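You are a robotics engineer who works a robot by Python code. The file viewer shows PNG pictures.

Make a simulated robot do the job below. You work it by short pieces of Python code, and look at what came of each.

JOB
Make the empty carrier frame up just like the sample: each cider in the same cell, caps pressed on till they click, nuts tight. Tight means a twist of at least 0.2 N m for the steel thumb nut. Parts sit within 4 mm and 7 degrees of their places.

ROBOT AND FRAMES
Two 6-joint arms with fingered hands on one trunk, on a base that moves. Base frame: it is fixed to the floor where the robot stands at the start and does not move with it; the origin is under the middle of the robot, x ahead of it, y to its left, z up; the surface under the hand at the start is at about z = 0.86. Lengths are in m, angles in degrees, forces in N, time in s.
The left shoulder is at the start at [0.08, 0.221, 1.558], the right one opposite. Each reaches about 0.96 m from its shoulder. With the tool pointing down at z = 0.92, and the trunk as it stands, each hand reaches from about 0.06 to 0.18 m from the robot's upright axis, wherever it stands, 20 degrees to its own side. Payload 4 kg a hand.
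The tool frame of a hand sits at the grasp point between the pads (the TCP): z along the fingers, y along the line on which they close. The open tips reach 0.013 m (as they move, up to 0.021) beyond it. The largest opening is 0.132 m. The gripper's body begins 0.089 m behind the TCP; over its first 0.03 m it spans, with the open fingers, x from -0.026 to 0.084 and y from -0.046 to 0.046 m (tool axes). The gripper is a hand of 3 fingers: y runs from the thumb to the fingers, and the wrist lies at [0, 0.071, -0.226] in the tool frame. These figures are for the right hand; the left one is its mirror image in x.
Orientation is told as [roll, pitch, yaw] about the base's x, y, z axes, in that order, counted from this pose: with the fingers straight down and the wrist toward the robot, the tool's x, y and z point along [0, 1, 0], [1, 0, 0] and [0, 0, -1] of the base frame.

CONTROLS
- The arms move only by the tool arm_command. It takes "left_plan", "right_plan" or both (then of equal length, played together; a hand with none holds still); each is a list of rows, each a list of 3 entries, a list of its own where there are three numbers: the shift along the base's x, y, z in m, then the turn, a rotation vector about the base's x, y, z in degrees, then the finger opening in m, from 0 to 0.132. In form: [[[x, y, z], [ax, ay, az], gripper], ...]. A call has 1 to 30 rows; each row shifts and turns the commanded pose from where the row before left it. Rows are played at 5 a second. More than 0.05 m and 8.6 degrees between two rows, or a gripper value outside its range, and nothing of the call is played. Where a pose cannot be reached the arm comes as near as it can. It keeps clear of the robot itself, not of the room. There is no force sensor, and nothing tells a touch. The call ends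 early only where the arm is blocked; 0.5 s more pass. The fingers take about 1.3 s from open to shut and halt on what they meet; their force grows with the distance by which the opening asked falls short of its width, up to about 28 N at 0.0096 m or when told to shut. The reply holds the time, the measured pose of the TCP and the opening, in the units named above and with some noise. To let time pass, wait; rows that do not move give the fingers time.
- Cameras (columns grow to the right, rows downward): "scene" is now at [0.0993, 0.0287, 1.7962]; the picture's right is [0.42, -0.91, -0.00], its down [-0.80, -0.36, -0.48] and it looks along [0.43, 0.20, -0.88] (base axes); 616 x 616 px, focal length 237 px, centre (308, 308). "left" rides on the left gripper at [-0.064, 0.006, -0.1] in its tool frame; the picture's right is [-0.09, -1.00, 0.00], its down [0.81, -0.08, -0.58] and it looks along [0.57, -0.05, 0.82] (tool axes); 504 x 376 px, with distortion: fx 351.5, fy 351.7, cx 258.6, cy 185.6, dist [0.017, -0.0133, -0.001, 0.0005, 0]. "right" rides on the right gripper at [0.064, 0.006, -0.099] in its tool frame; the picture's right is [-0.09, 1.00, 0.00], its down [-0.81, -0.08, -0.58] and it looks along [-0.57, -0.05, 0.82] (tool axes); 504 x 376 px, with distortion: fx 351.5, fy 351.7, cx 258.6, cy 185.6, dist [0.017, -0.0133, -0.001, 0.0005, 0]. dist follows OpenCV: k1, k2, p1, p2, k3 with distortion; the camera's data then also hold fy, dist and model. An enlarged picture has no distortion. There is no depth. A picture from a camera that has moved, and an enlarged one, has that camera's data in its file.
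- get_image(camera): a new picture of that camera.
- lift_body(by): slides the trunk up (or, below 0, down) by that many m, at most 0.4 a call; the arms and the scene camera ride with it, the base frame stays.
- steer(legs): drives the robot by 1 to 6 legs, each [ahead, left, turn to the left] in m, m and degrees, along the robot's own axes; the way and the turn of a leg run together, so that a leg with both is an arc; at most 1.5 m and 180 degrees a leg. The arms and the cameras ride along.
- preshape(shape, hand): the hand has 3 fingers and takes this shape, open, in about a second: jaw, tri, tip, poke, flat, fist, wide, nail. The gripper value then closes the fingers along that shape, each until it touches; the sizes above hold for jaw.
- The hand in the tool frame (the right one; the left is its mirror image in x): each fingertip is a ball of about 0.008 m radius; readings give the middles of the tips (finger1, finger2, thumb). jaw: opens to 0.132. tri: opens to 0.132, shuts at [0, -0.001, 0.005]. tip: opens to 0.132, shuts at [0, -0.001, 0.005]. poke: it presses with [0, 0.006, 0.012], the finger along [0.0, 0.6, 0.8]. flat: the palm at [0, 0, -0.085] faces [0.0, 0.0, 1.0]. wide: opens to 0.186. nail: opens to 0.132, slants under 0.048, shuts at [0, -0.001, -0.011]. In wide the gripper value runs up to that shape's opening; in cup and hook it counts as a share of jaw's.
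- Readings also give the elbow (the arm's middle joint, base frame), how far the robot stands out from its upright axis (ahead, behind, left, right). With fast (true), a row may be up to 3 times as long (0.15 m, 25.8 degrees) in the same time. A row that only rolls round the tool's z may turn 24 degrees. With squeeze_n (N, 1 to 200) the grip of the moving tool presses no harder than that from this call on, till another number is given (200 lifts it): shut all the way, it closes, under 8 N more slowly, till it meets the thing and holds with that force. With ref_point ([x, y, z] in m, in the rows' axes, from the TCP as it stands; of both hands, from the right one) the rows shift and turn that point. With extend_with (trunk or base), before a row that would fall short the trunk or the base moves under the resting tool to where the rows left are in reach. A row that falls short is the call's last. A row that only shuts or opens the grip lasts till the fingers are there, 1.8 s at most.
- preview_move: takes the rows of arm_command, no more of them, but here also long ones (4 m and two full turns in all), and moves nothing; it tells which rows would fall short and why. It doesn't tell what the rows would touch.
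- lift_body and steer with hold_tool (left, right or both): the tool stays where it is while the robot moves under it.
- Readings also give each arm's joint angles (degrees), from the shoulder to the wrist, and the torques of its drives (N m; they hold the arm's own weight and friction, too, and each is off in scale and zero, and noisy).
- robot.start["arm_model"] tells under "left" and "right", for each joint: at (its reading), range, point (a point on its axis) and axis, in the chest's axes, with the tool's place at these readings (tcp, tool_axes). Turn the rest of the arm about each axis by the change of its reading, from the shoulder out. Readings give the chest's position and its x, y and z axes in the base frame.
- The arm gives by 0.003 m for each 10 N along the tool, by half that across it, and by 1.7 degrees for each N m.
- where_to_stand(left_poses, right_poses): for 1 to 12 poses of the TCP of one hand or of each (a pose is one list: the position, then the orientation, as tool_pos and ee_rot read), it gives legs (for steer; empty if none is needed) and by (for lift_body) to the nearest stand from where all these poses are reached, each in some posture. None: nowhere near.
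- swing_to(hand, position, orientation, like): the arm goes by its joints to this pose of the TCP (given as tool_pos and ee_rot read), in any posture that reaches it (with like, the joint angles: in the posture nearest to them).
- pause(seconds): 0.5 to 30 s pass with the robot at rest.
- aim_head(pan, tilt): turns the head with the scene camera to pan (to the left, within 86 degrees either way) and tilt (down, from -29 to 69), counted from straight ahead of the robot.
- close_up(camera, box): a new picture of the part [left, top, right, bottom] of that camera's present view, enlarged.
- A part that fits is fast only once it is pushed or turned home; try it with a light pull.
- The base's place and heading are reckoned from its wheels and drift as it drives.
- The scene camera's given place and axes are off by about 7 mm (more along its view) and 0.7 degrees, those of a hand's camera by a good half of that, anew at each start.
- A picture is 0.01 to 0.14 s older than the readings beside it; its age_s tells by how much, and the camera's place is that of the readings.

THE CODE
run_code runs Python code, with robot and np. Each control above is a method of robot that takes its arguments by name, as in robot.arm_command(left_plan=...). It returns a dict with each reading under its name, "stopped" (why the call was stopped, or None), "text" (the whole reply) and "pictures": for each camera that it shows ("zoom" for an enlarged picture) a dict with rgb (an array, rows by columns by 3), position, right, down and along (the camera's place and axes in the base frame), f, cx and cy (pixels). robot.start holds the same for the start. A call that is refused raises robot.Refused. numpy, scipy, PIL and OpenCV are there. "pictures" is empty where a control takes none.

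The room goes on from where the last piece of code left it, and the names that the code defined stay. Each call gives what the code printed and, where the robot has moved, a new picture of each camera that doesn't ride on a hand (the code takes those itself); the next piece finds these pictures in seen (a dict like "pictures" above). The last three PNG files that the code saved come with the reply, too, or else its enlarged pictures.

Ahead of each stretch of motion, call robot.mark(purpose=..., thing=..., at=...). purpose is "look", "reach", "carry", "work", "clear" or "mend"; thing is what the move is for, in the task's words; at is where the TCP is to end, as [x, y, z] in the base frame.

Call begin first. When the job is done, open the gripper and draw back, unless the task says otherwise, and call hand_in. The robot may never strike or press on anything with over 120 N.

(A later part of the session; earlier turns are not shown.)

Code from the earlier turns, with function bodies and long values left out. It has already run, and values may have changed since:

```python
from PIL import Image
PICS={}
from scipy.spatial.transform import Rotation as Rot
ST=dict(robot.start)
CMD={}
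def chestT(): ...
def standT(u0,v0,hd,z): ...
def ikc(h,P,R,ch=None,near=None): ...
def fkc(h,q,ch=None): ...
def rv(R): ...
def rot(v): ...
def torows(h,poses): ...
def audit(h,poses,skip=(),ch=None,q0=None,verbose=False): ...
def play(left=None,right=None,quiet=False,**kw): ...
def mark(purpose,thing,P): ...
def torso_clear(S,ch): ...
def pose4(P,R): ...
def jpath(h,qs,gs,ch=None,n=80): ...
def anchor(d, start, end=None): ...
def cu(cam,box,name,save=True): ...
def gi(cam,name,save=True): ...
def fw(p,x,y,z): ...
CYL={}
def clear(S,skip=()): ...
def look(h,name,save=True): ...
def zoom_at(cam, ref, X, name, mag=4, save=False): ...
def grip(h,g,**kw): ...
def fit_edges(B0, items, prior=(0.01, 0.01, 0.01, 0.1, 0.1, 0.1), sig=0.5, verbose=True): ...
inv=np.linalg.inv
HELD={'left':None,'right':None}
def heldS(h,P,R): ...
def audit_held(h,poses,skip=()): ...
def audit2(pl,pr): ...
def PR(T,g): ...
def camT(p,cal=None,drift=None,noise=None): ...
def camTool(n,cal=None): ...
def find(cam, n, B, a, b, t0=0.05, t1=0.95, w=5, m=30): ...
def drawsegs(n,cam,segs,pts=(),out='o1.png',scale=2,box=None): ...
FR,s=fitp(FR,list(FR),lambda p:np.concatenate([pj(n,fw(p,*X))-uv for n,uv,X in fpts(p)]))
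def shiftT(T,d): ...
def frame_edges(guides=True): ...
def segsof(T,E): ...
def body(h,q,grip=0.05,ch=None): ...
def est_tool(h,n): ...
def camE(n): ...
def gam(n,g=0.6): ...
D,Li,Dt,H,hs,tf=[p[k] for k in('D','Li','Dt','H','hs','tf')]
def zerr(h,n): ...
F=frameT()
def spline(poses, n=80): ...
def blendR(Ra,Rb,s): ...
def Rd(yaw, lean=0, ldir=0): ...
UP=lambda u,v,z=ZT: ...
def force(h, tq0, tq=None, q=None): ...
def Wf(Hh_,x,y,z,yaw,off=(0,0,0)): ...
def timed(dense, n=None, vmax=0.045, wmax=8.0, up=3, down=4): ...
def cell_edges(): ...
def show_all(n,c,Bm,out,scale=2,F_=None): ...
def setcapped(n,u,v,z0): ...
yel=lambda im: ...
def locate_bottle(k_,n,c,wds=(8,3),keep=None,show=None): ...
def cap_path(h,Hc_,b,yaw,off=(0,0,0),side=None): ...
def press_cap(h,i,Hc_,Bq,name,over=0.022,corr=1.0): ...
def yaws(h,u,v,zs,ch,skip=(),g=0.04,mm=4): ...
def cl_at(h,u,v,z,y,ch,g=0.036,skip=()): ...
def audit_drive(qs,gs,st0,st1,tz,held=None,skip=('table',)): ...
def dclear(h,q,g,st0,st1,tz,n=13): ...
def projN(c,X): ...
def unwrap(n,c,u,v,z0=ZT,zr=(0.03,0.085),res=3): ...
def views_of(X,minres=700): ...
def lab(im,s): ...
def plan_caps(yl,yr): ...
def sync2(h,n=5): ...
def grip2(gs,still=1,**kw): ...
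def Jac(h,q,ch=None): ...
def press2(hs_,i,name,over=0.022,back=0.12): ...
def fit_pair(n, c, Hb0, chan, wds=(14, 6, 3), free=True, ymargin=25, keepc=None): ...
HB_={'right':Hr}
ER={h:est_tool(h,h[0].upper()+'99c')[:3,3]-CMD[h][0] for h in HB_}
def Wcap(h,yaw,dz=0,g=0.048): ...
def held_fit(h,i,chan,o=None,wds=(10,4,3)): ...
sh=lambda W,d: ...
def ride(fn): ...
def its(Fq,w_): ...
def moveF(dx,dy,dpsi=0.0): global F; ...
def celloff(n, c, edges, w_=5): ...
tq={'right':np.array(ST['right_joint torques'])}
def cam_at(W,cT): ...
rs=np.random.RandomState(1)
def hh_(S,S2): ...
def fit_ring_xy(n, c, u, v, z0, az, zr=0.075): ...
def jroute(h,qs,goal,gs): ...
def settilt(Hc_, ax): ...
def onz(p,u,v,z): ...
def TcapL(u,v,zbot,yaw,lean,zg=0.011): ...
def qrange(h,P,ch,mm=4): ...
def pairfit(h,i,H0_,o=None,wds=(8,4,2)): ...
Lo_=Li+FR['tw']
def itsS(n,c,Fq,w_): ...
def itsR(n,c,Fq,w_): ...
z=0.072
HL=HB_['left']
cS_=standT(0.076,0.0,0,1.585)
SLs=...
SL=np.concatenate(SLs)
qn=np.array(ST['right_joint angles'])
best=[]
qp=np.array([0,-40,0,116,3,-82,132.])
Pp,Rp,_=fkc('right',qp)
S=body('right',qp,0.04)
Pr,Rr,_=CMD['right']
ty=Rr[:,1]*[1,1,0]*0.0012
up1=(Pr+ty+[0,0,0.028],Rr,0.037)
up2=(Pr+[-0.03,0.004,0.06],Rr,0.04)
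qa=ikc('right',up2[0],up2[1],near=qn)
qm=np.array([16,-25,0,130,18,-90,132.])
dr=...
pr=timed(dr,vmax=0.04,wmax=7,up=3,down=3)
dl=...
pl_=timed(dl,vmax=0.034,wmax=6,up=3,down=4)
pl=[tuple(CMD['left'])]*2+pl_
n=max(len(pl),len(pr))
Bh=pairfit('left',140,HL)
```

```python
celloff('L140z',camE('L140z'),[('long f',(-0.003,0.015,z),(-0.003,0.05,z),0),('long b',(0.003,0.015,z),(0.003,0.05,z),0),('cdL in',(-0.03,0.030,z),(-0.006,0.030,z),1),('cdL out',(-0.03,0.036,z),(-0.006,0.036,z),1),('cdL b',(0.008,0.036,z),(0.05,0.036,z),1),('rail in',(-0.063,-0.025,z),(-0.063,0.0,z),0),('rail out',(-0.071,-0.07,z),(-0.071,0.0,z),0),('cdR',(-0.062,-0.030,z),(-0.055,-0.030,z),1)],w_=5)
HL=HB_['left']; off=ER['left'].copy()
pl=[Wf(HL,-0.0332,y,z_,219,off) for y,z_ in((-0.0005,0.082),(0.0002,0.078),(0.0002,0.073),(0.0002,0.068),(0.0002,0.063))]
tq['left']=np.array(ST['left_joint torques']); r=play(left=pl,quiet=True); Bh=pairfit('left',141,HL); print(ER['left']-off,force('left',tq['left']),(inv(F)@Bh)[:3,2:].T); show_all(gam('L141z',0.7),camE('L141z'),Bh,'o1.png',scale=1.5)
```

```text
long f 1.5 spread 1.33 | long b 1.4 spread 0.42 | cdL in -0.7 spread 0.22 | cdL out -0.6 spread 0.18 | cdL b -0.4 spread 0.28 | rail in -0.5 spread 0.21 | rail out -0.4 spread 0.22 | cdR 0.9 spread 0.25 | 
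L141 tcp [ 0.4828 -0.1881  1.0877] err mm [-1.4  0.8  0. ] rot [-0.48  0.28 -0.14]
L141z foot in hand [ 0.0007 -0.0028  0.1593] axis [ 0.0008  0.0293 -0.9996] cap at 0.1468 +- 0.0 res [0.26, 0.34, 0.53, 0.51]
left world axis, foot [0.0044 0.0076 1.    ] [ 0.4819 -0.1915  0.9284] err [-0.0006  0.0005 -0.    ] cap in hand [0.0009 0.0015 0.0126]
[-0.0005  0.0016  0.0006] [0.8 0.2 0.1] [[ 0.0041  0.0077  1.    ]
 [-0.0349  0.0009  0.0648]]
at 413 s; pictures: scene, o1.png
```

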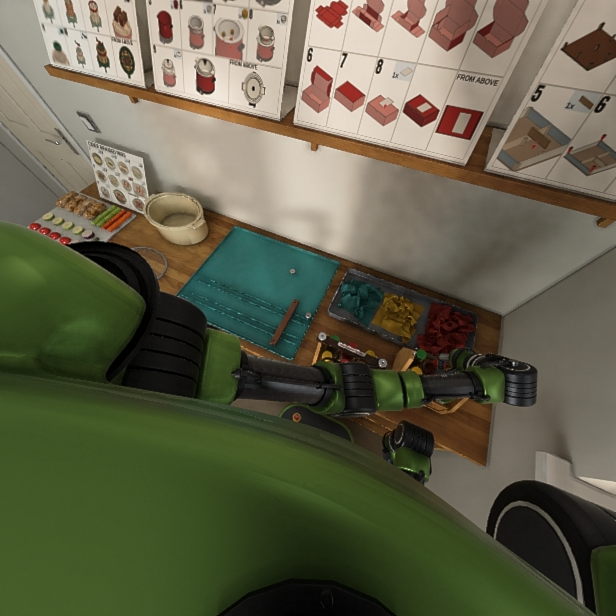

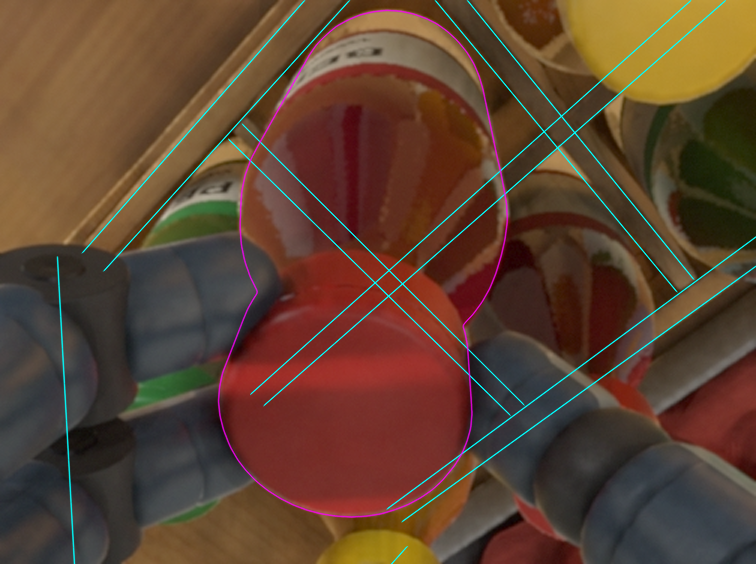

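```python
off=ER['left']*[1,1,0]
pl=[Wf(HL,-0.0325,0.0002,z_,219,off) for z_ in(0.054,0.041,0.028,0.018,0.012,0.0085)]; assert audit('left',pl) is not None
r=play(left=pl,quiet=True); e=zerr('left','L142'); print(e-off,force('left',tq['left'])); TW=est_tool('left','L142'); print((inv(F)@TW@HL)[:3,2:].T)
assert (inv(F)@TW@HL)[2,3]<0.0128
mark('clear','berry cider',CMD['left'][0]+[0,0,0.04]); grip('left',0.040); look('left','L143',False)
setcapped('pFM',*fw(FR,-0.033,0.0,0.010)); HELD['left']=None
show_all(gam('L143',0.7),camE('L143'),UP(*fw(FR,-0.033,0.0,0.010)),'o1.png',scale=1.5)
gi('scene','S143',False); zoom_at('scene','S143',[0.56,0.37,0.88],'S143h',mag=7,save=True); zoom_at('scene','S143',[0.79,0.49,0.88],'S143n',mag=12,save=True)
```

```text
left 6 rows; joint margin (np.float64(14.2), 0) max dq 4.3 clear ((0.017, 'pFRn', 27), 5) q end [-63.  41.   0.  44. -38. -94. -78.]
L142 tcp [ 0.4849 -0.1904  1.0342] err mm [-0.5  0.2  1.6] rot [-0.58  0.15 -0.12]
[ 0.0004 -0.0007  0.0012] [1.5 0.4 4. ]
[[ 0.0014  0.0093  1.    ]
 [-0.0323 -0.0019  0.0098]]
clock 416.2 grip 0.0412 [[-0.0121, 0.0268, 0.0046], [0.0113, 0.0286, 0.0049], [0.0001, -0.0291, 0.0039]]
L143 tcp [ 0.4854 -0.1898  1.0308] err mm [ 0.   0.8 -1.7] rot [-0.45  0.22 -0.26]
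at 416 s; pictures: scene, o1.png, S143h.png, S143n.png
```

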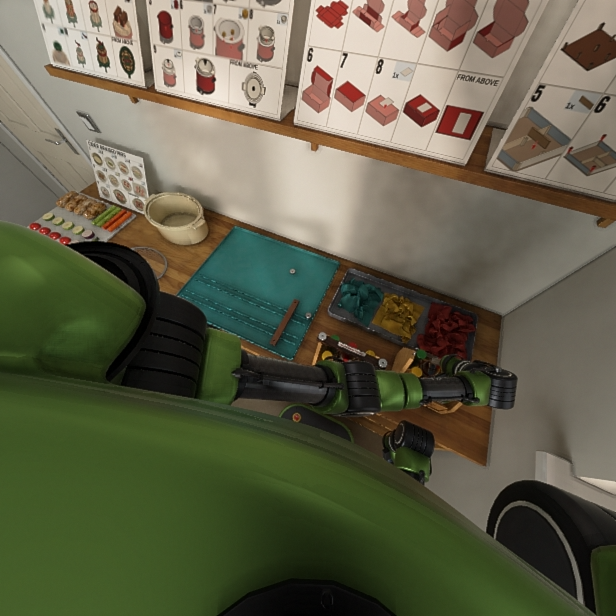

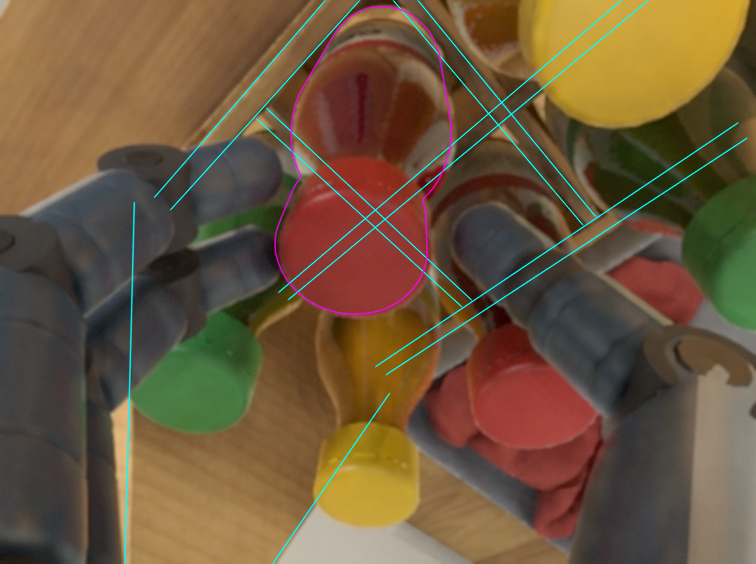

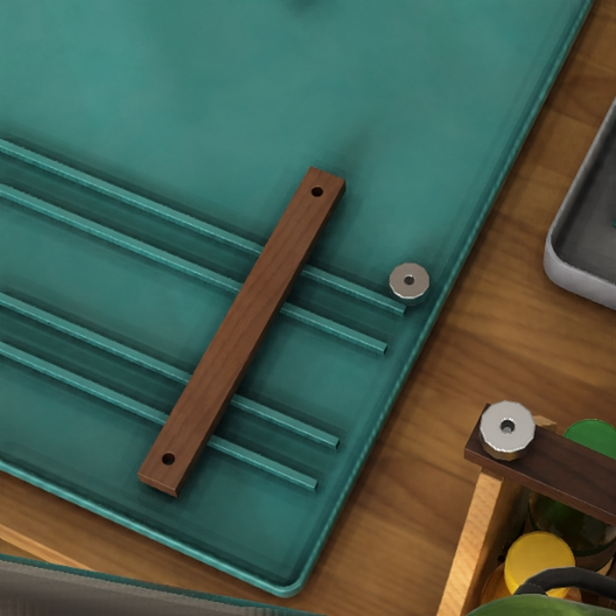

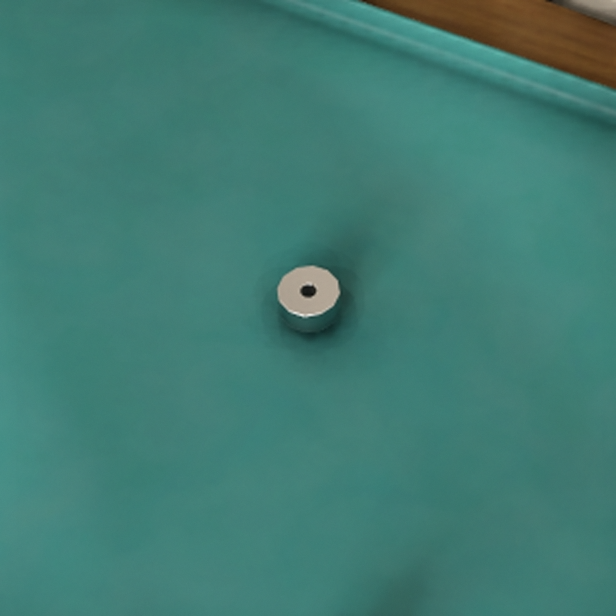

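```python
cS=camT('S143h'); im=PICS['S143h']['rgb'].astype(float)
def blob(n,p,r_=12,dark=True):
    g_=PICS[n]['rgb'].astype(float).sum(2); x0,y0=int(p[0]),int(p[1]); sub=g_[y0-r_:y0+r_+1,x0-r_:x0+r_+1]; yy,xx=np.mgrid[-r_:r_+1,-r_:r_+1]; ins=np.hypot(xx,yy)<=r_
    th=(sub[ins].min()+np.median(sub[ins&(np.hypot(xx,yy)>r_-2)]))/2; m=(sub<th)&ins; return np.array([x0+xx[m].mean(),y0+yy[m].mean()]),2*np.sqrt(m.sum()/np.pi)
hA=[]
for p in((317,191),(168,459)):
    q,dia=blob('S143h',p,10); X=onz(cS,*q,0.887); hA.append(X); print(q,X,'dia mm',round(dia/cS['f']*np.linalg.norm(X-cS['position'])*1000,1))
print('span',np.linalg.norm(hA[0]-hA[1]))
q,dia=blob('S143h',(409,280),10); NUT={'nut2':onz(cS,*q,0.881)}; q,dia=blob('S143n',(308,290),14); NUT['nut1']=onz(camT('S143n'),*q,0.881); print(NUT)
for k_ in NUT: CYL[k_]=(*NUT[k_][:2],*CYL[k_][2:])
hc=(hA[0]+hA[1])/2; ha=np.degrees(np.arctan2(*(hA[0]-hA[1])[[1,0]])); print(hc,ha)
def Tbar(P,yaw): R=Rd(yaw)@rot([-2.0,0,0]); return pose4(np.array(P)-R@np.array([0,0.0,0.0045]),R)
Tg=Tbar(hc+[-0.004,0,-0.0065],270+ha); gl=PR(Tg,0.046); Pl,Rl,_=CMD['left']; ty=Rl[:,1]*[1,1,0]*0.001
dl=spline([(Pl,Rl,0.04),(Pl+ty+[0,0,0.03],Rl,0.04),(np.array([0.515,-0.16,1.125]),Rd(218),0.042),(np.array([0.575,-0.03,1.165]),Rd(222),0.046),(np.array([0.60,0.16,1.14]),Rd(235),0.046),(np.array([0.575,0.33,1.04]),Rd(257),0.046),(gl[0]+[0.004,-0.005,0.06],gl[1],0.046),(gl[0]+[0,0,0.025],gl[1],0.046),gl],200)
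pl=timed(dl,vmax=0.047,wmax=8,up=3,down=4); audit('left',pl,verbose=True); print(robot.preview_move(left_plan=torows('left',pl))['text'][:200])
```

```text
[316.7191 191.3933] [0.636  0.4011 0.887 ] dia mm 7.0
[167.8707 458.7672] [0.432  0.4022 0.887 ] dia mm 7.5
span 0.20398624109092534
{'nut2': array([0.6038, 0.3206, 0.881 ]), 'nut1': array([0.7955, 0.4935, 0.881 ])}
[0.534  0.4016 0.887 ] -0.2968401278701271
0 [ 0.4848 -0.191   1.0439] [-63.  41.   0.  47. -38. -96. -79.] (0.001, 'pFMn', 24)
1 [ 0.4848 -0.191   1.0666] [-63.  40.   0.  52. -38. -99. -82.] (0.017, 'pFMn', 24)
2 [ 0.4953 -0.1814  1.0971] [ -62.   39.    0.   59.  -40. -103.  -87.] (0.046, 'pFMn', 25)
3 [ 0.5175 -0.1566  1.1276] [ -59.   38.    0.   66.  -42. -106.  -94.] (0.04, 'frame', 26)
4 [ 0.539  -0.1213  1.1462] [ -56.   36.    0.   74.  -42. -108.  -99.] (0.045, 'frame', 25)
5 [ 0.5579 -0.0819  1.1585] [ -52.   33.    0.   80.  -43. -109. -104.] (0.046, 'frame', 25)
6 [ 0.5727 -0.0395  1.1647] [ -48.   30.    0.   86.  -43. -110. -108.] (0.056, 'frame', 24)
7 [0.5822 0.0049 1.1638] [ -44.   27.    0.   92.  -43. -110. -110.] (0.082, 'frame', 24)
8 [0.59   0.0494 1.1595] [ -40.   24.    0.   96.  -43. -110. -112.] (0.101, 'sampleH', 25)
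9 [0.596 0.094 1.153] [ -35.   21.    0.   99.  -43. -110. -113.] (0.104, 'sampleH', 28)
10 [0.5995 0.1385 1.1446] [ -30.   18.    0.  102.  -43. -109. -114.] (0.103, 'sample', 25)
11 [0.5995 0.1825 1.1336] [ -26.   15.    0.  104.  -42. -108. -114.] (0.094, 'sample', 25)
12 [0.596  0.2241 1.1158] [ -21.   12.    0.  105.  -42. -106. -113.] (0.078, 'sample', 25)
13 [0.5903 0.2629 1.093 ] [ -16.    9.    0.  105.  -41. -104. -110.] (0.064, 'sample', 25)
14 [0.583  0.2992 1.0667] [ -12.    7.    0.  104.  -41. -102. -108.] (0.065, 'sample', 28)
15 [0.5741 0.3327 1.0374] [  -8.    4.    0.  101.  -40.  -99. -104.] (0.075, 'sample', 31)
16 [0.5592 0.3624 1.0064] [  -3.    2.    0.   99.  -39.  -95. -101.] (0.087, 'sampleH', 14)
17 [0.5422 0.3864 0.972 ] [  1.  -0.   0.  96. -39. -92. -97.] (0.083, 'sampleH', 15)
18 [0.533  0.3981 0.939 ] [  3.  -0.   0.  91. -38. -88. -93.] (0.06, 'table', 26)
19 [0.5301 0.4017 0.9123] [  3.  -0.   0.  86. -38. -85. -90.] (0.033, 'table', 26)
20 [0.53   0.4018 0.8941] [  3.   0.   0.  82. -38. -82. -88.] (0.015, 'table', 26)
21 [0.53   0.4018 0.885 ] [  3.   1.   0.  80. -39. -81. -87.] (0.006, 'table', 26)
left 22 rows; joint margin (np.float64(4.7), 8) max dq 7.7 clear ((0.001, 'pFMn', 24), 0) q end [  3.   1.   0.  80. -39. -81. -87.]
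every row is in reach
left fingertips at the last pose, as now bent (base frame): [[0.433, 0.471, 0.88], [0.456, 0.474, 0.88], [0.434, 0.528, 0.879]]
at 416 s; pictures: scene
```

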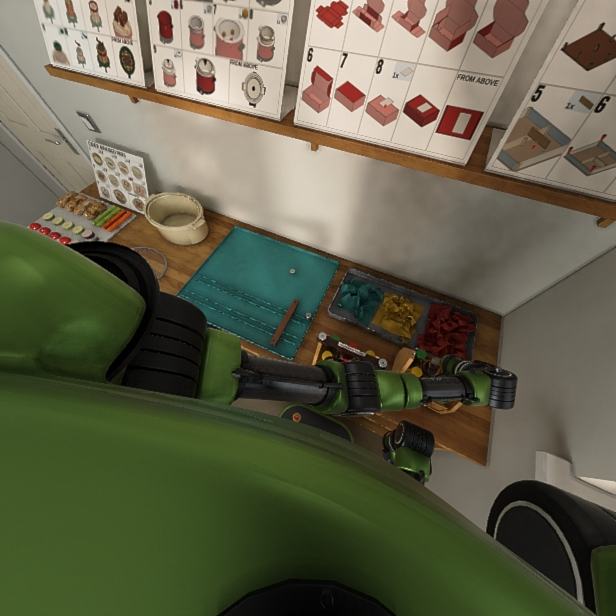

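```python
dl=spline([(Pl,Rl,0.04),(Pl+ty+[0,0,0.03],Rl,0.04),(np.array([0.515,-0.16,1.125]),Rd(214),0.042),(np.array([0.578,-0.03,1.16]),Rd(215),0.046),(np.array([0.60,0.16,1.135]),Rd(230),0.046),(np.array([0.575,0.33,1.04]),Rd(257),0.046),(gl[0]+[0.004,-0.005,0.06],gl[1],0.046),(gl[0]+[0,0,0.025],gl[1],0.046),gl],200)
pl=timed(dl,vmax=0.047,wmax=8,up=3,down=4); assert audit('left',pl) is not None
mark('reach','handle bar',gl[0]); r=play(left=pl); look('left','L144',True)
HW,HT,HLn=0.013,0.014,0.118
def bar_edges():
    E=[]
    for s in(1,-1):
        for z_ in(0,HT): E+=[((s*HW,-HLn,z_),(s*HW,HLn,z_)),((-HW,s*HLn,z_),(HW,s*HLn,z_))]
        for s2 in(1,-1): E.append(((s*HW,s2*HLn,0),(s*HW,s2*HLn,HT)))
    for s in(1,-1):
        a=np.linspace(0,2*np.pi,17); C=[(0.0036*np.cos(t_),s*0.102+0.0036*np.sin(t_),HT) for t_ in a]; E+=list(zip(C[:-1],C[1:]))
    return E
# bar frame: y along the bar (toward its near end now, the left end later), origin under its middle
BAR=pose4([hc[0],hc[1],0.873],Rot.from_euler('z',90+ha,degrees=True).as_matrix())
drawsegs(gam('L144',0.7),camE('L144'),segsof(BAR,bar_edges()),out='o1.png',scale=2);
```

```text
left 22 rows; joint margin (np.float64(8.7), 8) max dq 8.5 clear ((0.001, 'pFMn', 24), 0) q end [  3.   1.   0.  80. -39. -81. -87.]
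left P [0.5295 0.4013 0.8834] rpy [  0.2  -2.7 -90.7] err mm [-0.5 -0.5 -1.6] rot [-0.7 -0.2 -0.4] grip 0.047 q [3.3, -0.5, 0.0, 81.9, -37.9, -80.5, -87.7] tq [0.55, 7.25, 0.15, 6.21, -0.52, -0.2, -0.02]
L144 tcp [0.5291 0.4013 0.8828] err mm [-0.9 -0.5 -2.2] rot [-0.63 -0.32 -0.45]
at 422 s; pictures: scene, L144.png, o1.png
```

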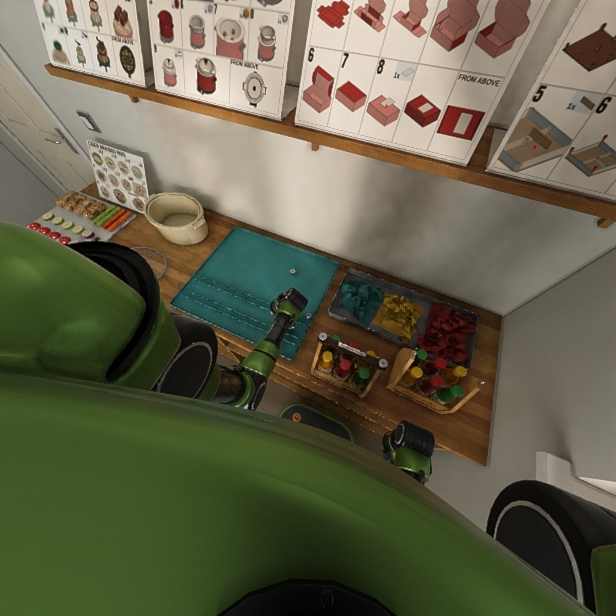

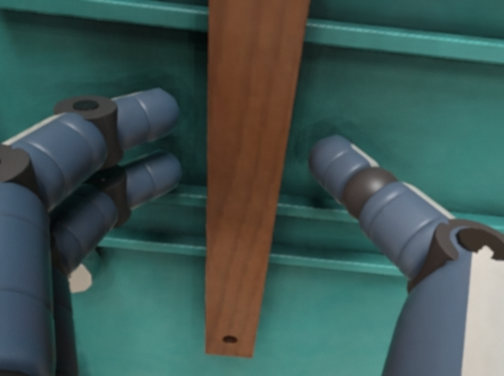

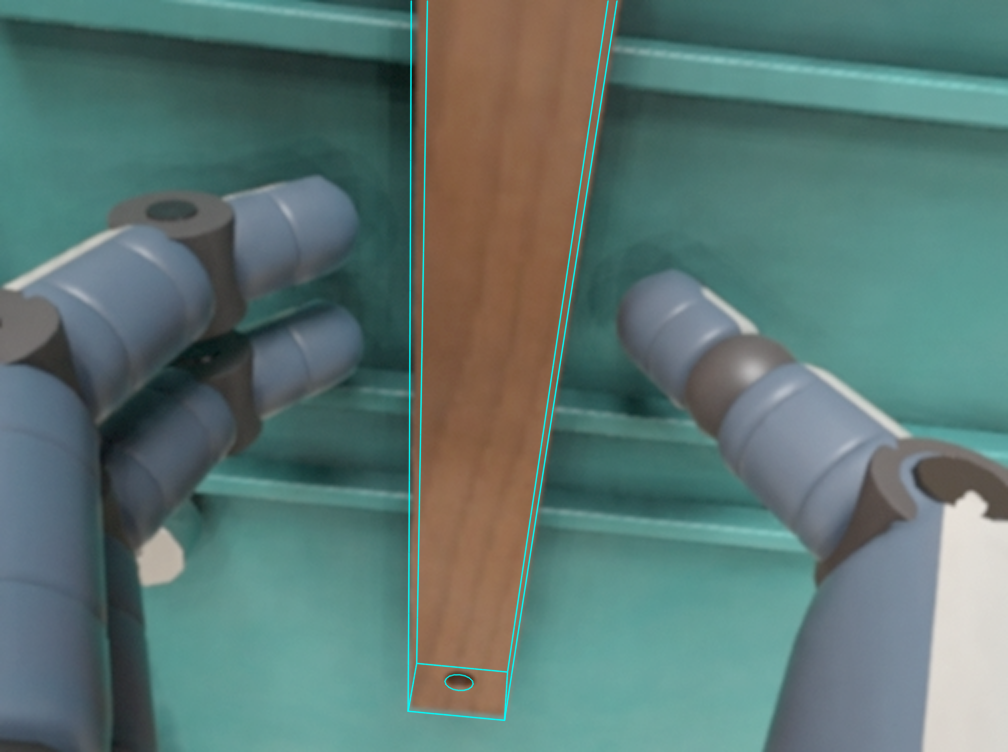

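```python
TW=est_tool('left','L144'); CMD['left'][1]=blendR(CMD['left'][1],TW[:3,:3],0.85)
r=grip2({'left':0.0},squeeze_n=20); look('left','L145',False)
gi('scene','S145',False)
for nm,s in(('l',1),('r',-1)): zoom_at('scene','S145',fw(FR,0,s*0.102,H+0.01),'S145'+nm,mag=14)
zoom_at('scene','S145',fw(FR,0,0,0.12),'S145z',mag=5.5)
def stud_edges(r_=0.003):
    E=[]
    for s in(1,-1):
        for z_ in(H,H+FR['hst']):
            a=np.linspace(0,2*np.pi,13); C=[(r_*np.cos(t_),s*0.102+r_*np.sin(t_),z_) for t_ in a]; E+=list(zip(C[:-1],C[1:]))
    return E
ims=[drawsegs('S145'+nm,camT('S145'+nm),segsof(F,frame_edges(False)+stud_edges()),out='o1.png',scale=1) for nm in 'lr']; Image.fromarray(np.hstack(ims)).save('o1.png')
drawsegs('S145z',camT('S145z'),segsof(F,frame_edges(False)+stud_edges()),out='o2.png',scale=1.6); drawsegs(gam('L145',0.7),camE('L145'),segsof(BAR,bar_edges()),out='o3.png',scale=1.6);
```

```text
left grip 0.0241 [[-0.0116, 0.0182, 0.0046], [0.0127, 0.0188, 0.0056], [-0.0001, -0.0183, 0.0031]]
L145 tcp [0.5294 0.4016 0.883 ] err mm [-0.7 -0.1 -2. ] rot [-0.08 -0.11 -0.08]
at 424 s; pictures: scene, o1.png, o2.png, o3.png
```

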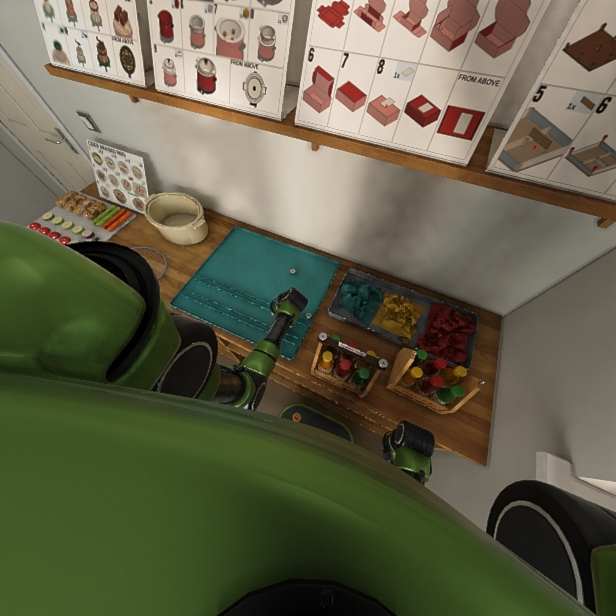

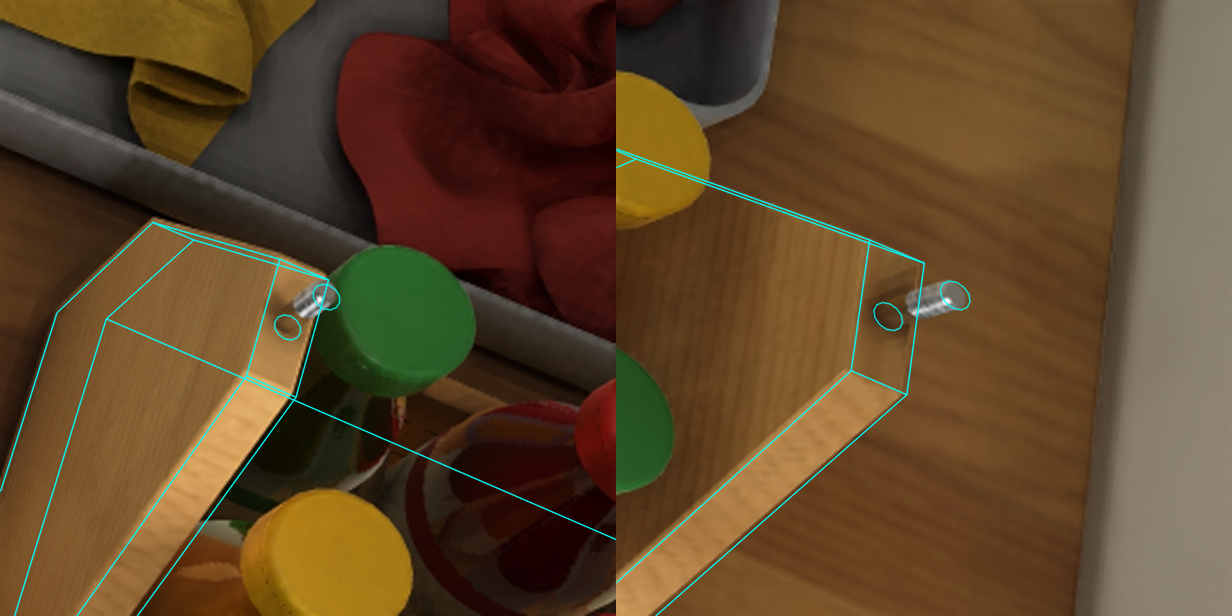

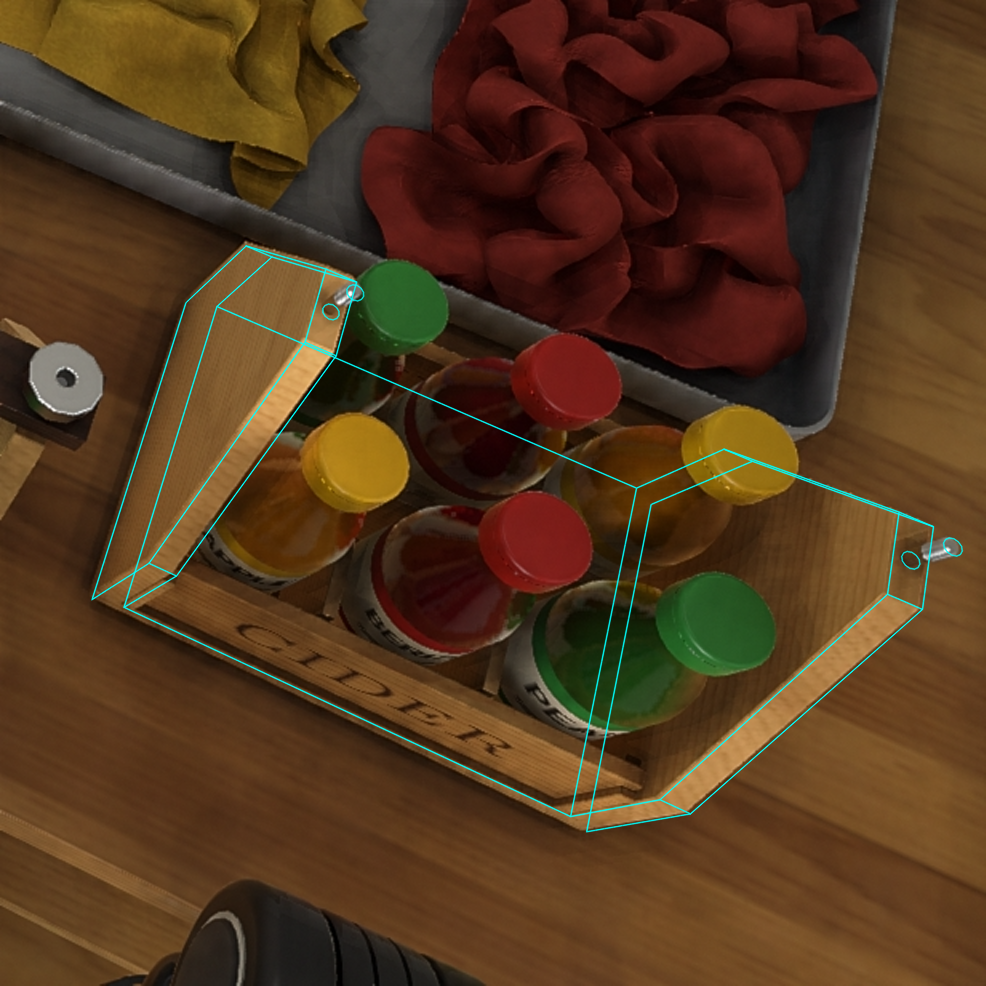

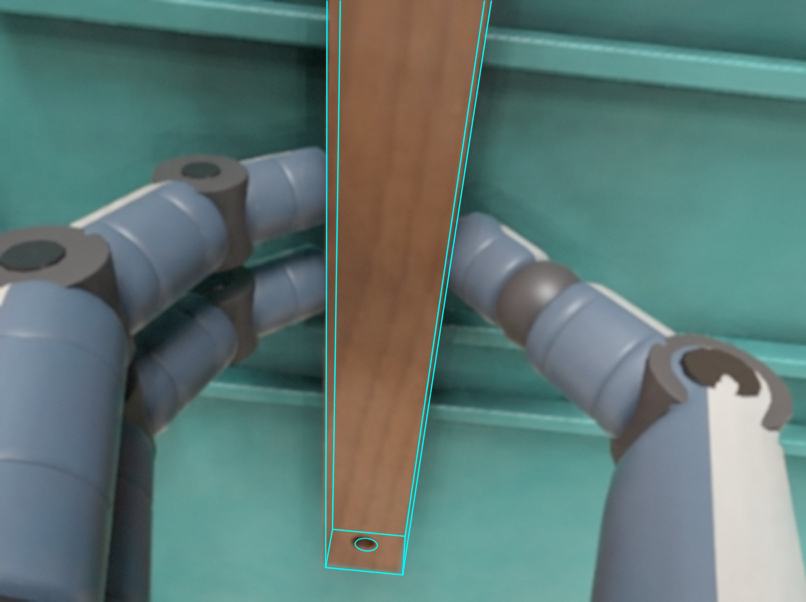

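```python
# frame from the scene camera: both wall tops and the slanted edges
Fq=F.copy()
for w_ in(6,4):
    it=[]
    for nm,s in(('l',1),('r',-1)):
        n_='S145'+nm; c_=camT(n_)
        for y in(Li,Lo_): it.append(find(c_,n_,Fq,(-0.04,s*y,hs+(D-0.04)*(H-hs)/(D-Dt)),(-Dt,s*y,H),0.1,0.9,w_))
        it.append(find(c_,n_,Fq,(-Dt,s*Li,H),(-Dt,s*Lo_,H),0.2,0.8,w_,m=10))
        it.append(find(c_,n_,Fq,(0.05,s*Lo_ if s>0 else -Li,hs+(D-0.05)*(H-hs)/(D-Dt)),(Dt,s*Lo_ if s>0 else -Li,H),0.1,0.9,w_))
    Fq=fit_edges(Fq,it,prior=(0.003,0.003,1e-6,1e-6,1e-6,0.01))
M=inv(F)@Fq; print(M[:3,3],np.degrees(np.arctan2(M[1,0],M[0,0]))); FSc=Fq
def fit_bar(i,H0_,pH,wds=(8,4,2),o=None,h='left'):
    n=f'L{i}'; cu(h,[150,0,360,157],n+'a',False); cu(h,[170,200,300,297],n+'b',False); cu(h,[175,294,285,376],n+'c',False); Hq=H0_
    for w_ in wds:
        it=[]
        for s in(1,-1):
            for nm,(y0,y1),k_ in(('a',(0.045,-0.005),1.0),('b',(-0.022,-0.065),1.3),('c',(-0.08,-0.116),1.5)):
                c_=camTool(n+nm); e=find(c_,n+nm,Hq,(s*HW,y0,HT),(s*HW,y1,HT),0,1,w_*k_)
                if nm=='a': e=find(c_,n+nm,Hq,(s*HW,0.048,HT),(s*HW,0.02,HT),0,1,w_)
                if len(e[3])>4: it.append(e)
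        c_=camTool(n+'c'); it.append(find(c_,n+'c',Hq,(-HW,-HLn,HT),(HW,-HLn,HT),0.1,0.9,w_*1.5))
        Hq=fit_edges(Hq,it,prior=pH,verbose=w_==wds[-1])
    p=projN(c_,(Hq@[0,-0.102,HT,1])[:3]); print('bar in hand',Hq[:3,3],'y',Hq[:3,1],'z',Hq[:3,2],'hole px',np.round(p,1))
    if o: Image.fromarray(np.hstack([drawsegs(gam(n+nm,0.7),camTool(n+nm),segsof(Hq,bar_edges()),out=o,scale=1) for nm in 'ac'])).save(o)
    return Hq,it
TW=est_tool('left','L145'); HBar,_=fit_bar(145,inv(TW)@BAR,(0.002,0.002,0.0005,0.002,0.02,0.02),o='o1.png'); print((inv(BAR)@TW@HBar))
```

```text
shift mm [ 0.8  0.7 -0. ] turn [ 0.   -0.   -0.33] sd [0. 0. 0.] [0.   0.   0.02] res px [0.1, 0.83, 0.33, 0.51, 1.01, 0.37, 0.61, 0.81]
shift mm [-0.  0. -0.] turn [ 0.   -0.   -0.02] sd [0. 0. 0.] [0.   0.   0.02] res px [0.22, 1.05, 0.36, 0.62, 1.07, 0.43, 0.42, 1.03]
[ 0.0007  0.0007 -0.    ] -0.3539500804608591
shift mm [ 0. -0.  0.] turn [ 0.01 -0.01  0.  ] sd [0.1 0.2 0.1] [0.07 0.27 0.01] res px [0.23, 0.34, 0.23, 0.23, 0.15, 0.21, 0.01]
bar in hand [ 0.0056 -0.0007  0.0113] y [-1.      0.0018 -0.0084] z [ 0.0085  0.0759 -0.9971] hole px [238.  205.7]
[[ 0.9996  0.0058 -0.0285  0.0001]
 [-0.0059  1.     -0.0028 -0.0013]
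 [ 0.0284  0.003   0.9996 -0.001 ]
 [ 0.      0.      0.      1.    ]]
at 424 s; pictures: o1.png
```

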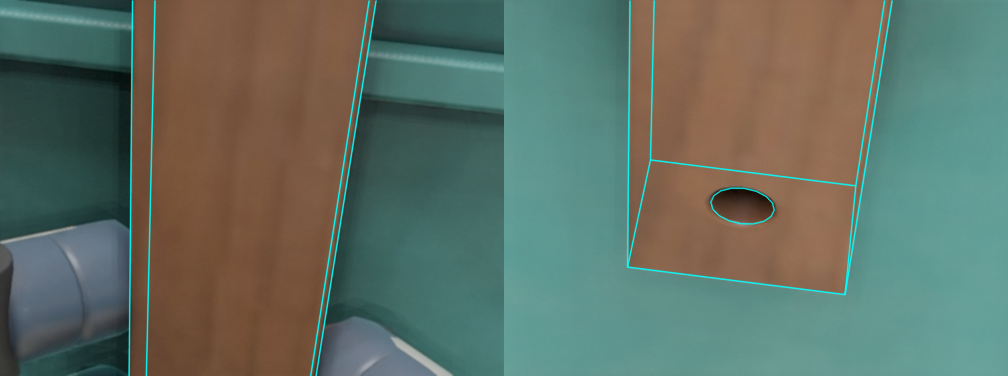

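```python
moveF(0.0007,0.0005,np.radians(-0.3))
HBar0=inv(TW)@BAR; Hm=HBar.copy(); Hm[:3,3]=(HBar[:3,3]+HBar0[:3,3])/2; Hm[1,3]=HBar[1,3]; HBar=Hm
HELD['left']=np.array([[*(HBar@[x,y,0.007,1])[:3],0.0075] for x in(-0.006,0.006) for y in np.linspace(-0.111,0.111,19)])
def Wbar(x,y,z,tilt=0.0,dyaw=0.0,off=(0,0,0),Hh_=None):
    # tool pose that puts the bar's underside middle at (x,y,z) of the frame; tilt>0 lowers its right end
    Bt=F@pose4([x,y,z],rot([0,0,dyaw])@rot([tilt,0,0])); return PR(shiftT(Bt@inv(HBar if Hh_ is None else Hh_),-np.array(off)),0.0)
ZS=H+FR['hst']; off=(TW[:3,3]-CMD['left'][0])*[0.5,0.5,0.3]; Wh=Wbar(0,0,ZS+0.006,1.0,off=off); Pl,Rl,_=CMD['left']; print(Wh[0],rv(Wh[1]@Rd(178).T))
Rb=lambda y:rot([0,0,y-270])@Rl
dl=spline([(Pl,Rl,0.0),(Pl+[0.002,0,0.03],Rl,0.0),(np.array([0.585,0.375,1.02]),Rb(253),0.0),(np.array([0.625,0.26,1.115]),Rb(222),0.0),(np.array([0.605,0.06,1.15]),Rb(196),0.0),(np.array([0.55,-0.125,1.145]),blendR(Rb(183),Wh[1],0.4),0.0),(Wh[0]+[0.003,0.008,0.012],Wh[1],0.0),Wh],200)
pl=timed(dl,vmax=0.043,wmax=7.5,up=3,down=5); audit('left',pl); audit_held('left',pl,skip=('table','frame')); audit2(pl,[tuple(CMD['right'])])
def stud_clear(P,R):
    S=heldS('left',P,R); return min((np.hypot(np.maximum(np.hypot(S[:,0]-p[0],S[:,1]-p[1])-0.003,0),np.maximum(S[:,2]-p[2],0))-S[:,3]).min() for p in(fw(FR,0,0.102,ZS),fw(FR,0,-0.102,ZS)))
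print([round(float(stud_clear(p[0],p[1])),3) for p in pl[-10:]])
tx=robot.preview_move(left_plan=torows('left',pl+[Wbar(0,0,H-0.006)]))['text']; print(tx[:100])
```

```text
[ 0.518  -0.188   1.1144] [ 0.6652  4.3327 -0.0701]
left 23 rows; joint margin (np.float64(20.4), 11) max dq 6.9 clear ((0.017, 'table', 26), 0) q end [ -59.   37.    0.   67.  -30.  -83. -126.]
left held clear ((0.055, 'nut2', 3), 0) [0.055, 0.074, 0.111, 0.137, 0.119, 0.105, 0.104, 0.106, 0.094, 0.076, 0.069, 0.065]
hand to hand [0.322 0.322 0.322 0.322 0.322 0.322 0.322 0.318 0.31  0.3   0.285 0.268 0.25  0.231 0.212 0.192 0.174 0.156 0.143 0.132 0.123 0.117 0.114]
[0.117, 0.094, 0.075, 0.059, 0.047, 0.039, 0.031, 0.02, 0.011, 0.005]
every row is in reach
left fingertips at the last pose, as now bent (base frame): [[0.524, -0.072, 1
at 424 s; pictures: scene
```

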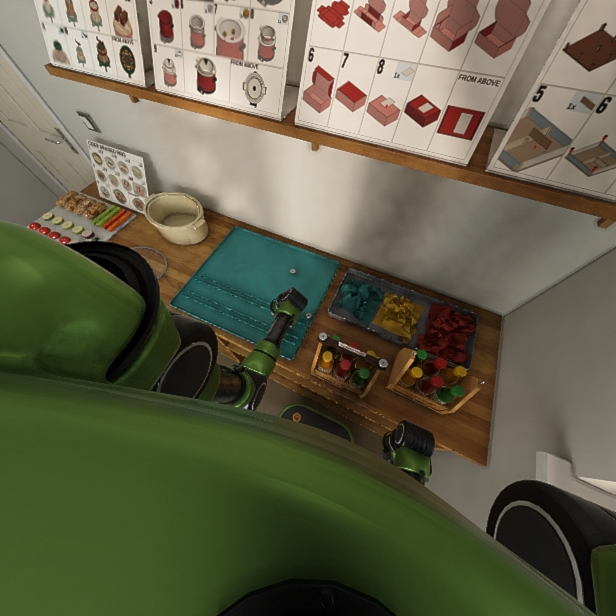

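```python
def setroll(Hq,deg):
    top=UP(0,0,HT); a=np.degrees(np.arcsin(Hq[1,2])); Q=Hq@top@pose4([0,0,0],rot([0,1,0]*np.array(1.0)))@inv(top); s=np.sign(np.degrees(np.arcsin(Q[1,2]))-a)
    return Hq@top@pose4([0,0,0],rot([0,s*(deg-a),0]))@inv(top)
HBar=setroll(HBar,3.0); print(HBar); Wh=Wbar(0,0,ZS+0.007,1.0,off=off)
dl=spline([(Pl,Rl,0.0),(Pl+[0.002,0,0.03],Rl,0.0),(np.array([0.585,0.375,1.02]),Rb(253),0.0),(np.array([0.625,0.26,1.115]),Rb(222),0.0),(np.array([0.605,0.06,1.15]),Rb(196),0.0),(np.array([0.55,-0.125,1.145]),blendR(Rb(183),Wh[1],0.4),0.0),(Wh[0]+[0.003,0.008,0.012],Wh[1],0.0),Wh],200)
pl=timed(dl,vmax=0.043,wmax=7.5,up=3,down=5); assert audit('left',pl) is not None
mark('carry','handle bar',Wbar(0,0,H)[0]); r=play(left=pl); look('left','L146',False); TW=est_tool('left','L146')
Hq,itH=fit_bar(146,HBar,(0.001,0.001,0.001,0.005,1e-4,0.01),wds=(4,2),o='o2.png'); print(inv(F)@TW@Hq)
drawsegs(gam('L146',0.7),camE('L146'),segsof(F,frame_edges(False)+cell_edges()[:6]+stud_edges())+segsof(TW@Hq,bar_edges()),out='o1.png',scale=2)
gi('scene','S146',False); zoom_at('scene','S146',fw(FR,0,0,H),'S146z',mag=5.5); drawsegs('S146z',camT('S146z'),segsof(F,frame_edges(False)+stud_edges())+segsof(TW@Hq,bar_edges()),out='o3.png',scale=1.6);
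```

```text
[[-0.0013 -1.      0.0085  0.005 ]
 [-0.9986  0.0018  0.0523 -0.0004]
 [-0.0523 -0.0084 -0.9986  0.0108]
 [ 0.      0.      0.      1.    ]]
left 23 rows; joint margin (np.float64(20.4), 11) max dq 6.9 clear ((0.017, 'table', 26), 0) q end [ -59.   36.    0.   68.  -31.  -83. -125.]
left P [ 0.5176 -0.1871  1.1131] rpy [ -0.4  -2.9 178.2] err mm [-0.5  0.9 -2.3] rot [-0.1 -0.1  0.3] grip 0.0241 q [-59.4, 34.9, 0.0, 70.2, -31.0, -84.3, -125.1] tq [0.39, 15.73, -0.26, 7.16, -0.46, 0.05, -0.06]
L146 tcp [ 0.517  -0.1862  1.1133] err mm [-1.1  1.8 -2.1] rot [-0.11 -0.07  0.29]
shift mm [-0.  -0.4 -0.5] turn [-0.28 -0.    0.01] sd [0.  0.3 0.1] [0.1  0.01 0.01] res px [0.79, 0.76, 0.31, 0.4, 0.39, 0.14, 0.66]
bar in hand [ 0.0062 -0.0007  0.0128] y [-0.9999  0.0041  0.0121] z [-0.0119  0.0524 -0.9986] hole px [242.7 213. ]
[[ 1.     -0.0084 -0.0016 -0.0003]
 [ 0.0084  1.      0.0048  0.0002]
 [ 0.0016 -0.0049  1.      0.2368]
 [ 0.      0.      0.      1.    ]]
at 429 s; pictures: scene, o2.png, o1.png, o3.png
```

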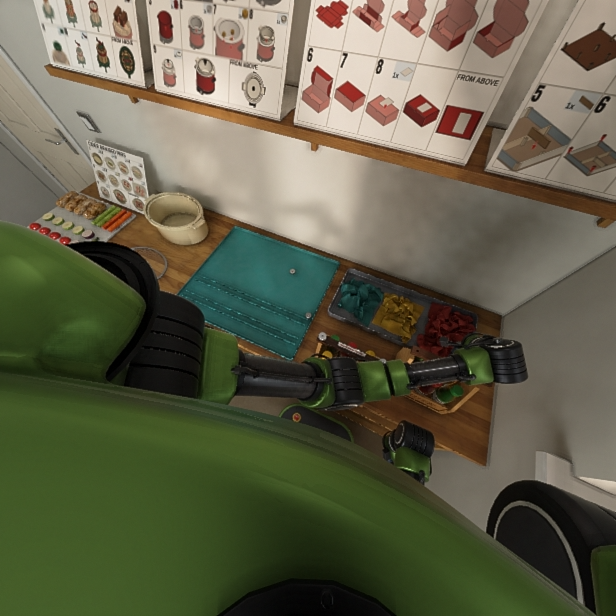

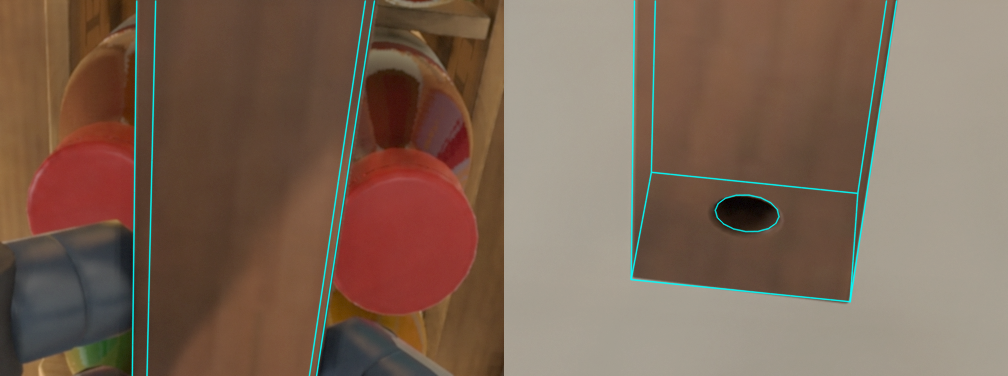

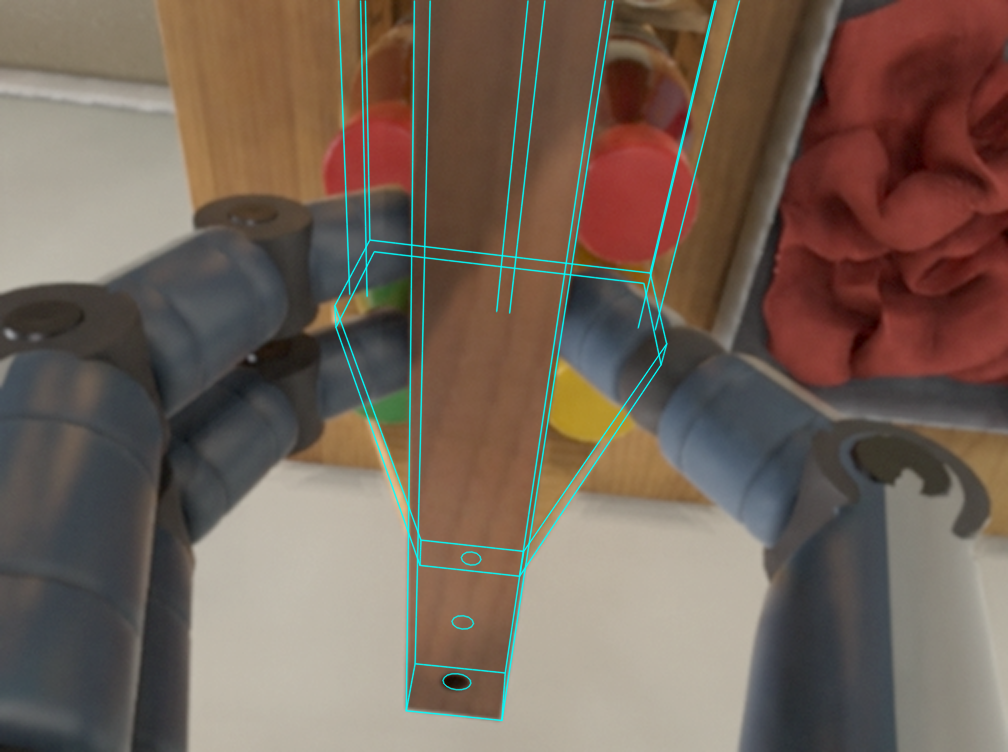

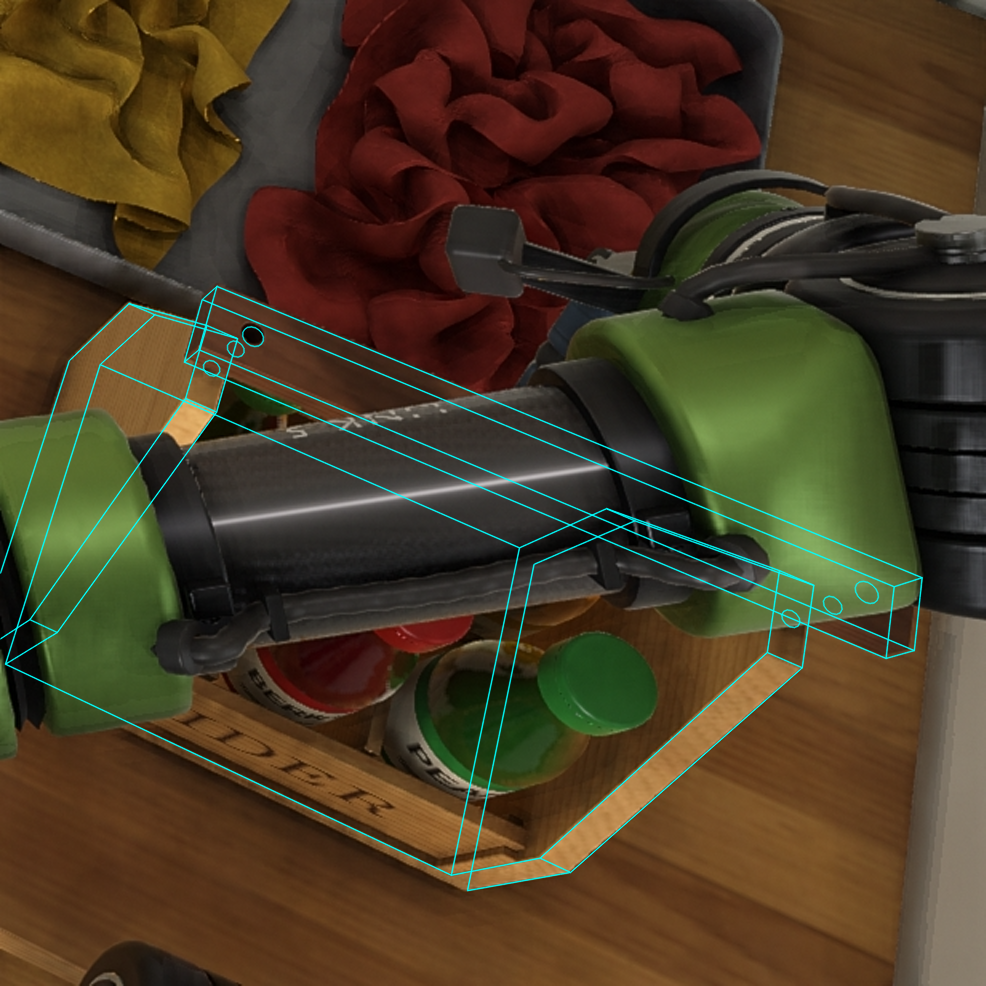

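```python
def ends(i,Bm,Fq,o='o1.png',new=True):
    if new:
        gi('scene',f'S{i}',False)
        zoom_at('scene',f'S{i}',fw(FR,0,0.095,H+0.015),f'S{i}l',mag=15); zoom_at('scene',f'S{i}',fw(FR,-0.01,-0.10,H+0.005),f'S{i}r',mag=15)
    top=[np.clip(255*(PICS[f'S{i}{s}']['rgb']/255.)**0.6,0,255).astype(np.uint8) for s in 'lr']
    bot=[drawsegs(gam(f'S{i}{s}',0.6),camT(f'S{i}{s}'),segsof(Fq,frame_edges(False)+stud_edges())+segsof(Bm,bar_edges()),out=o,scale=1) for s in 'lr']
    Image.fromarray(np.vstack([np.hstack(top),np.hstack(bot)])).save(o)
ends(146,TW@Hq,F)
cu('left',[150,170,350,319],'L146w',False); drawsegs(gam('L146w',0.7),camE('L146w'),segsof(F,frame_edges(False)),out='o2.png',scale=2);
```

```text
at 429 s; pictures: o1.png, o2.png
```

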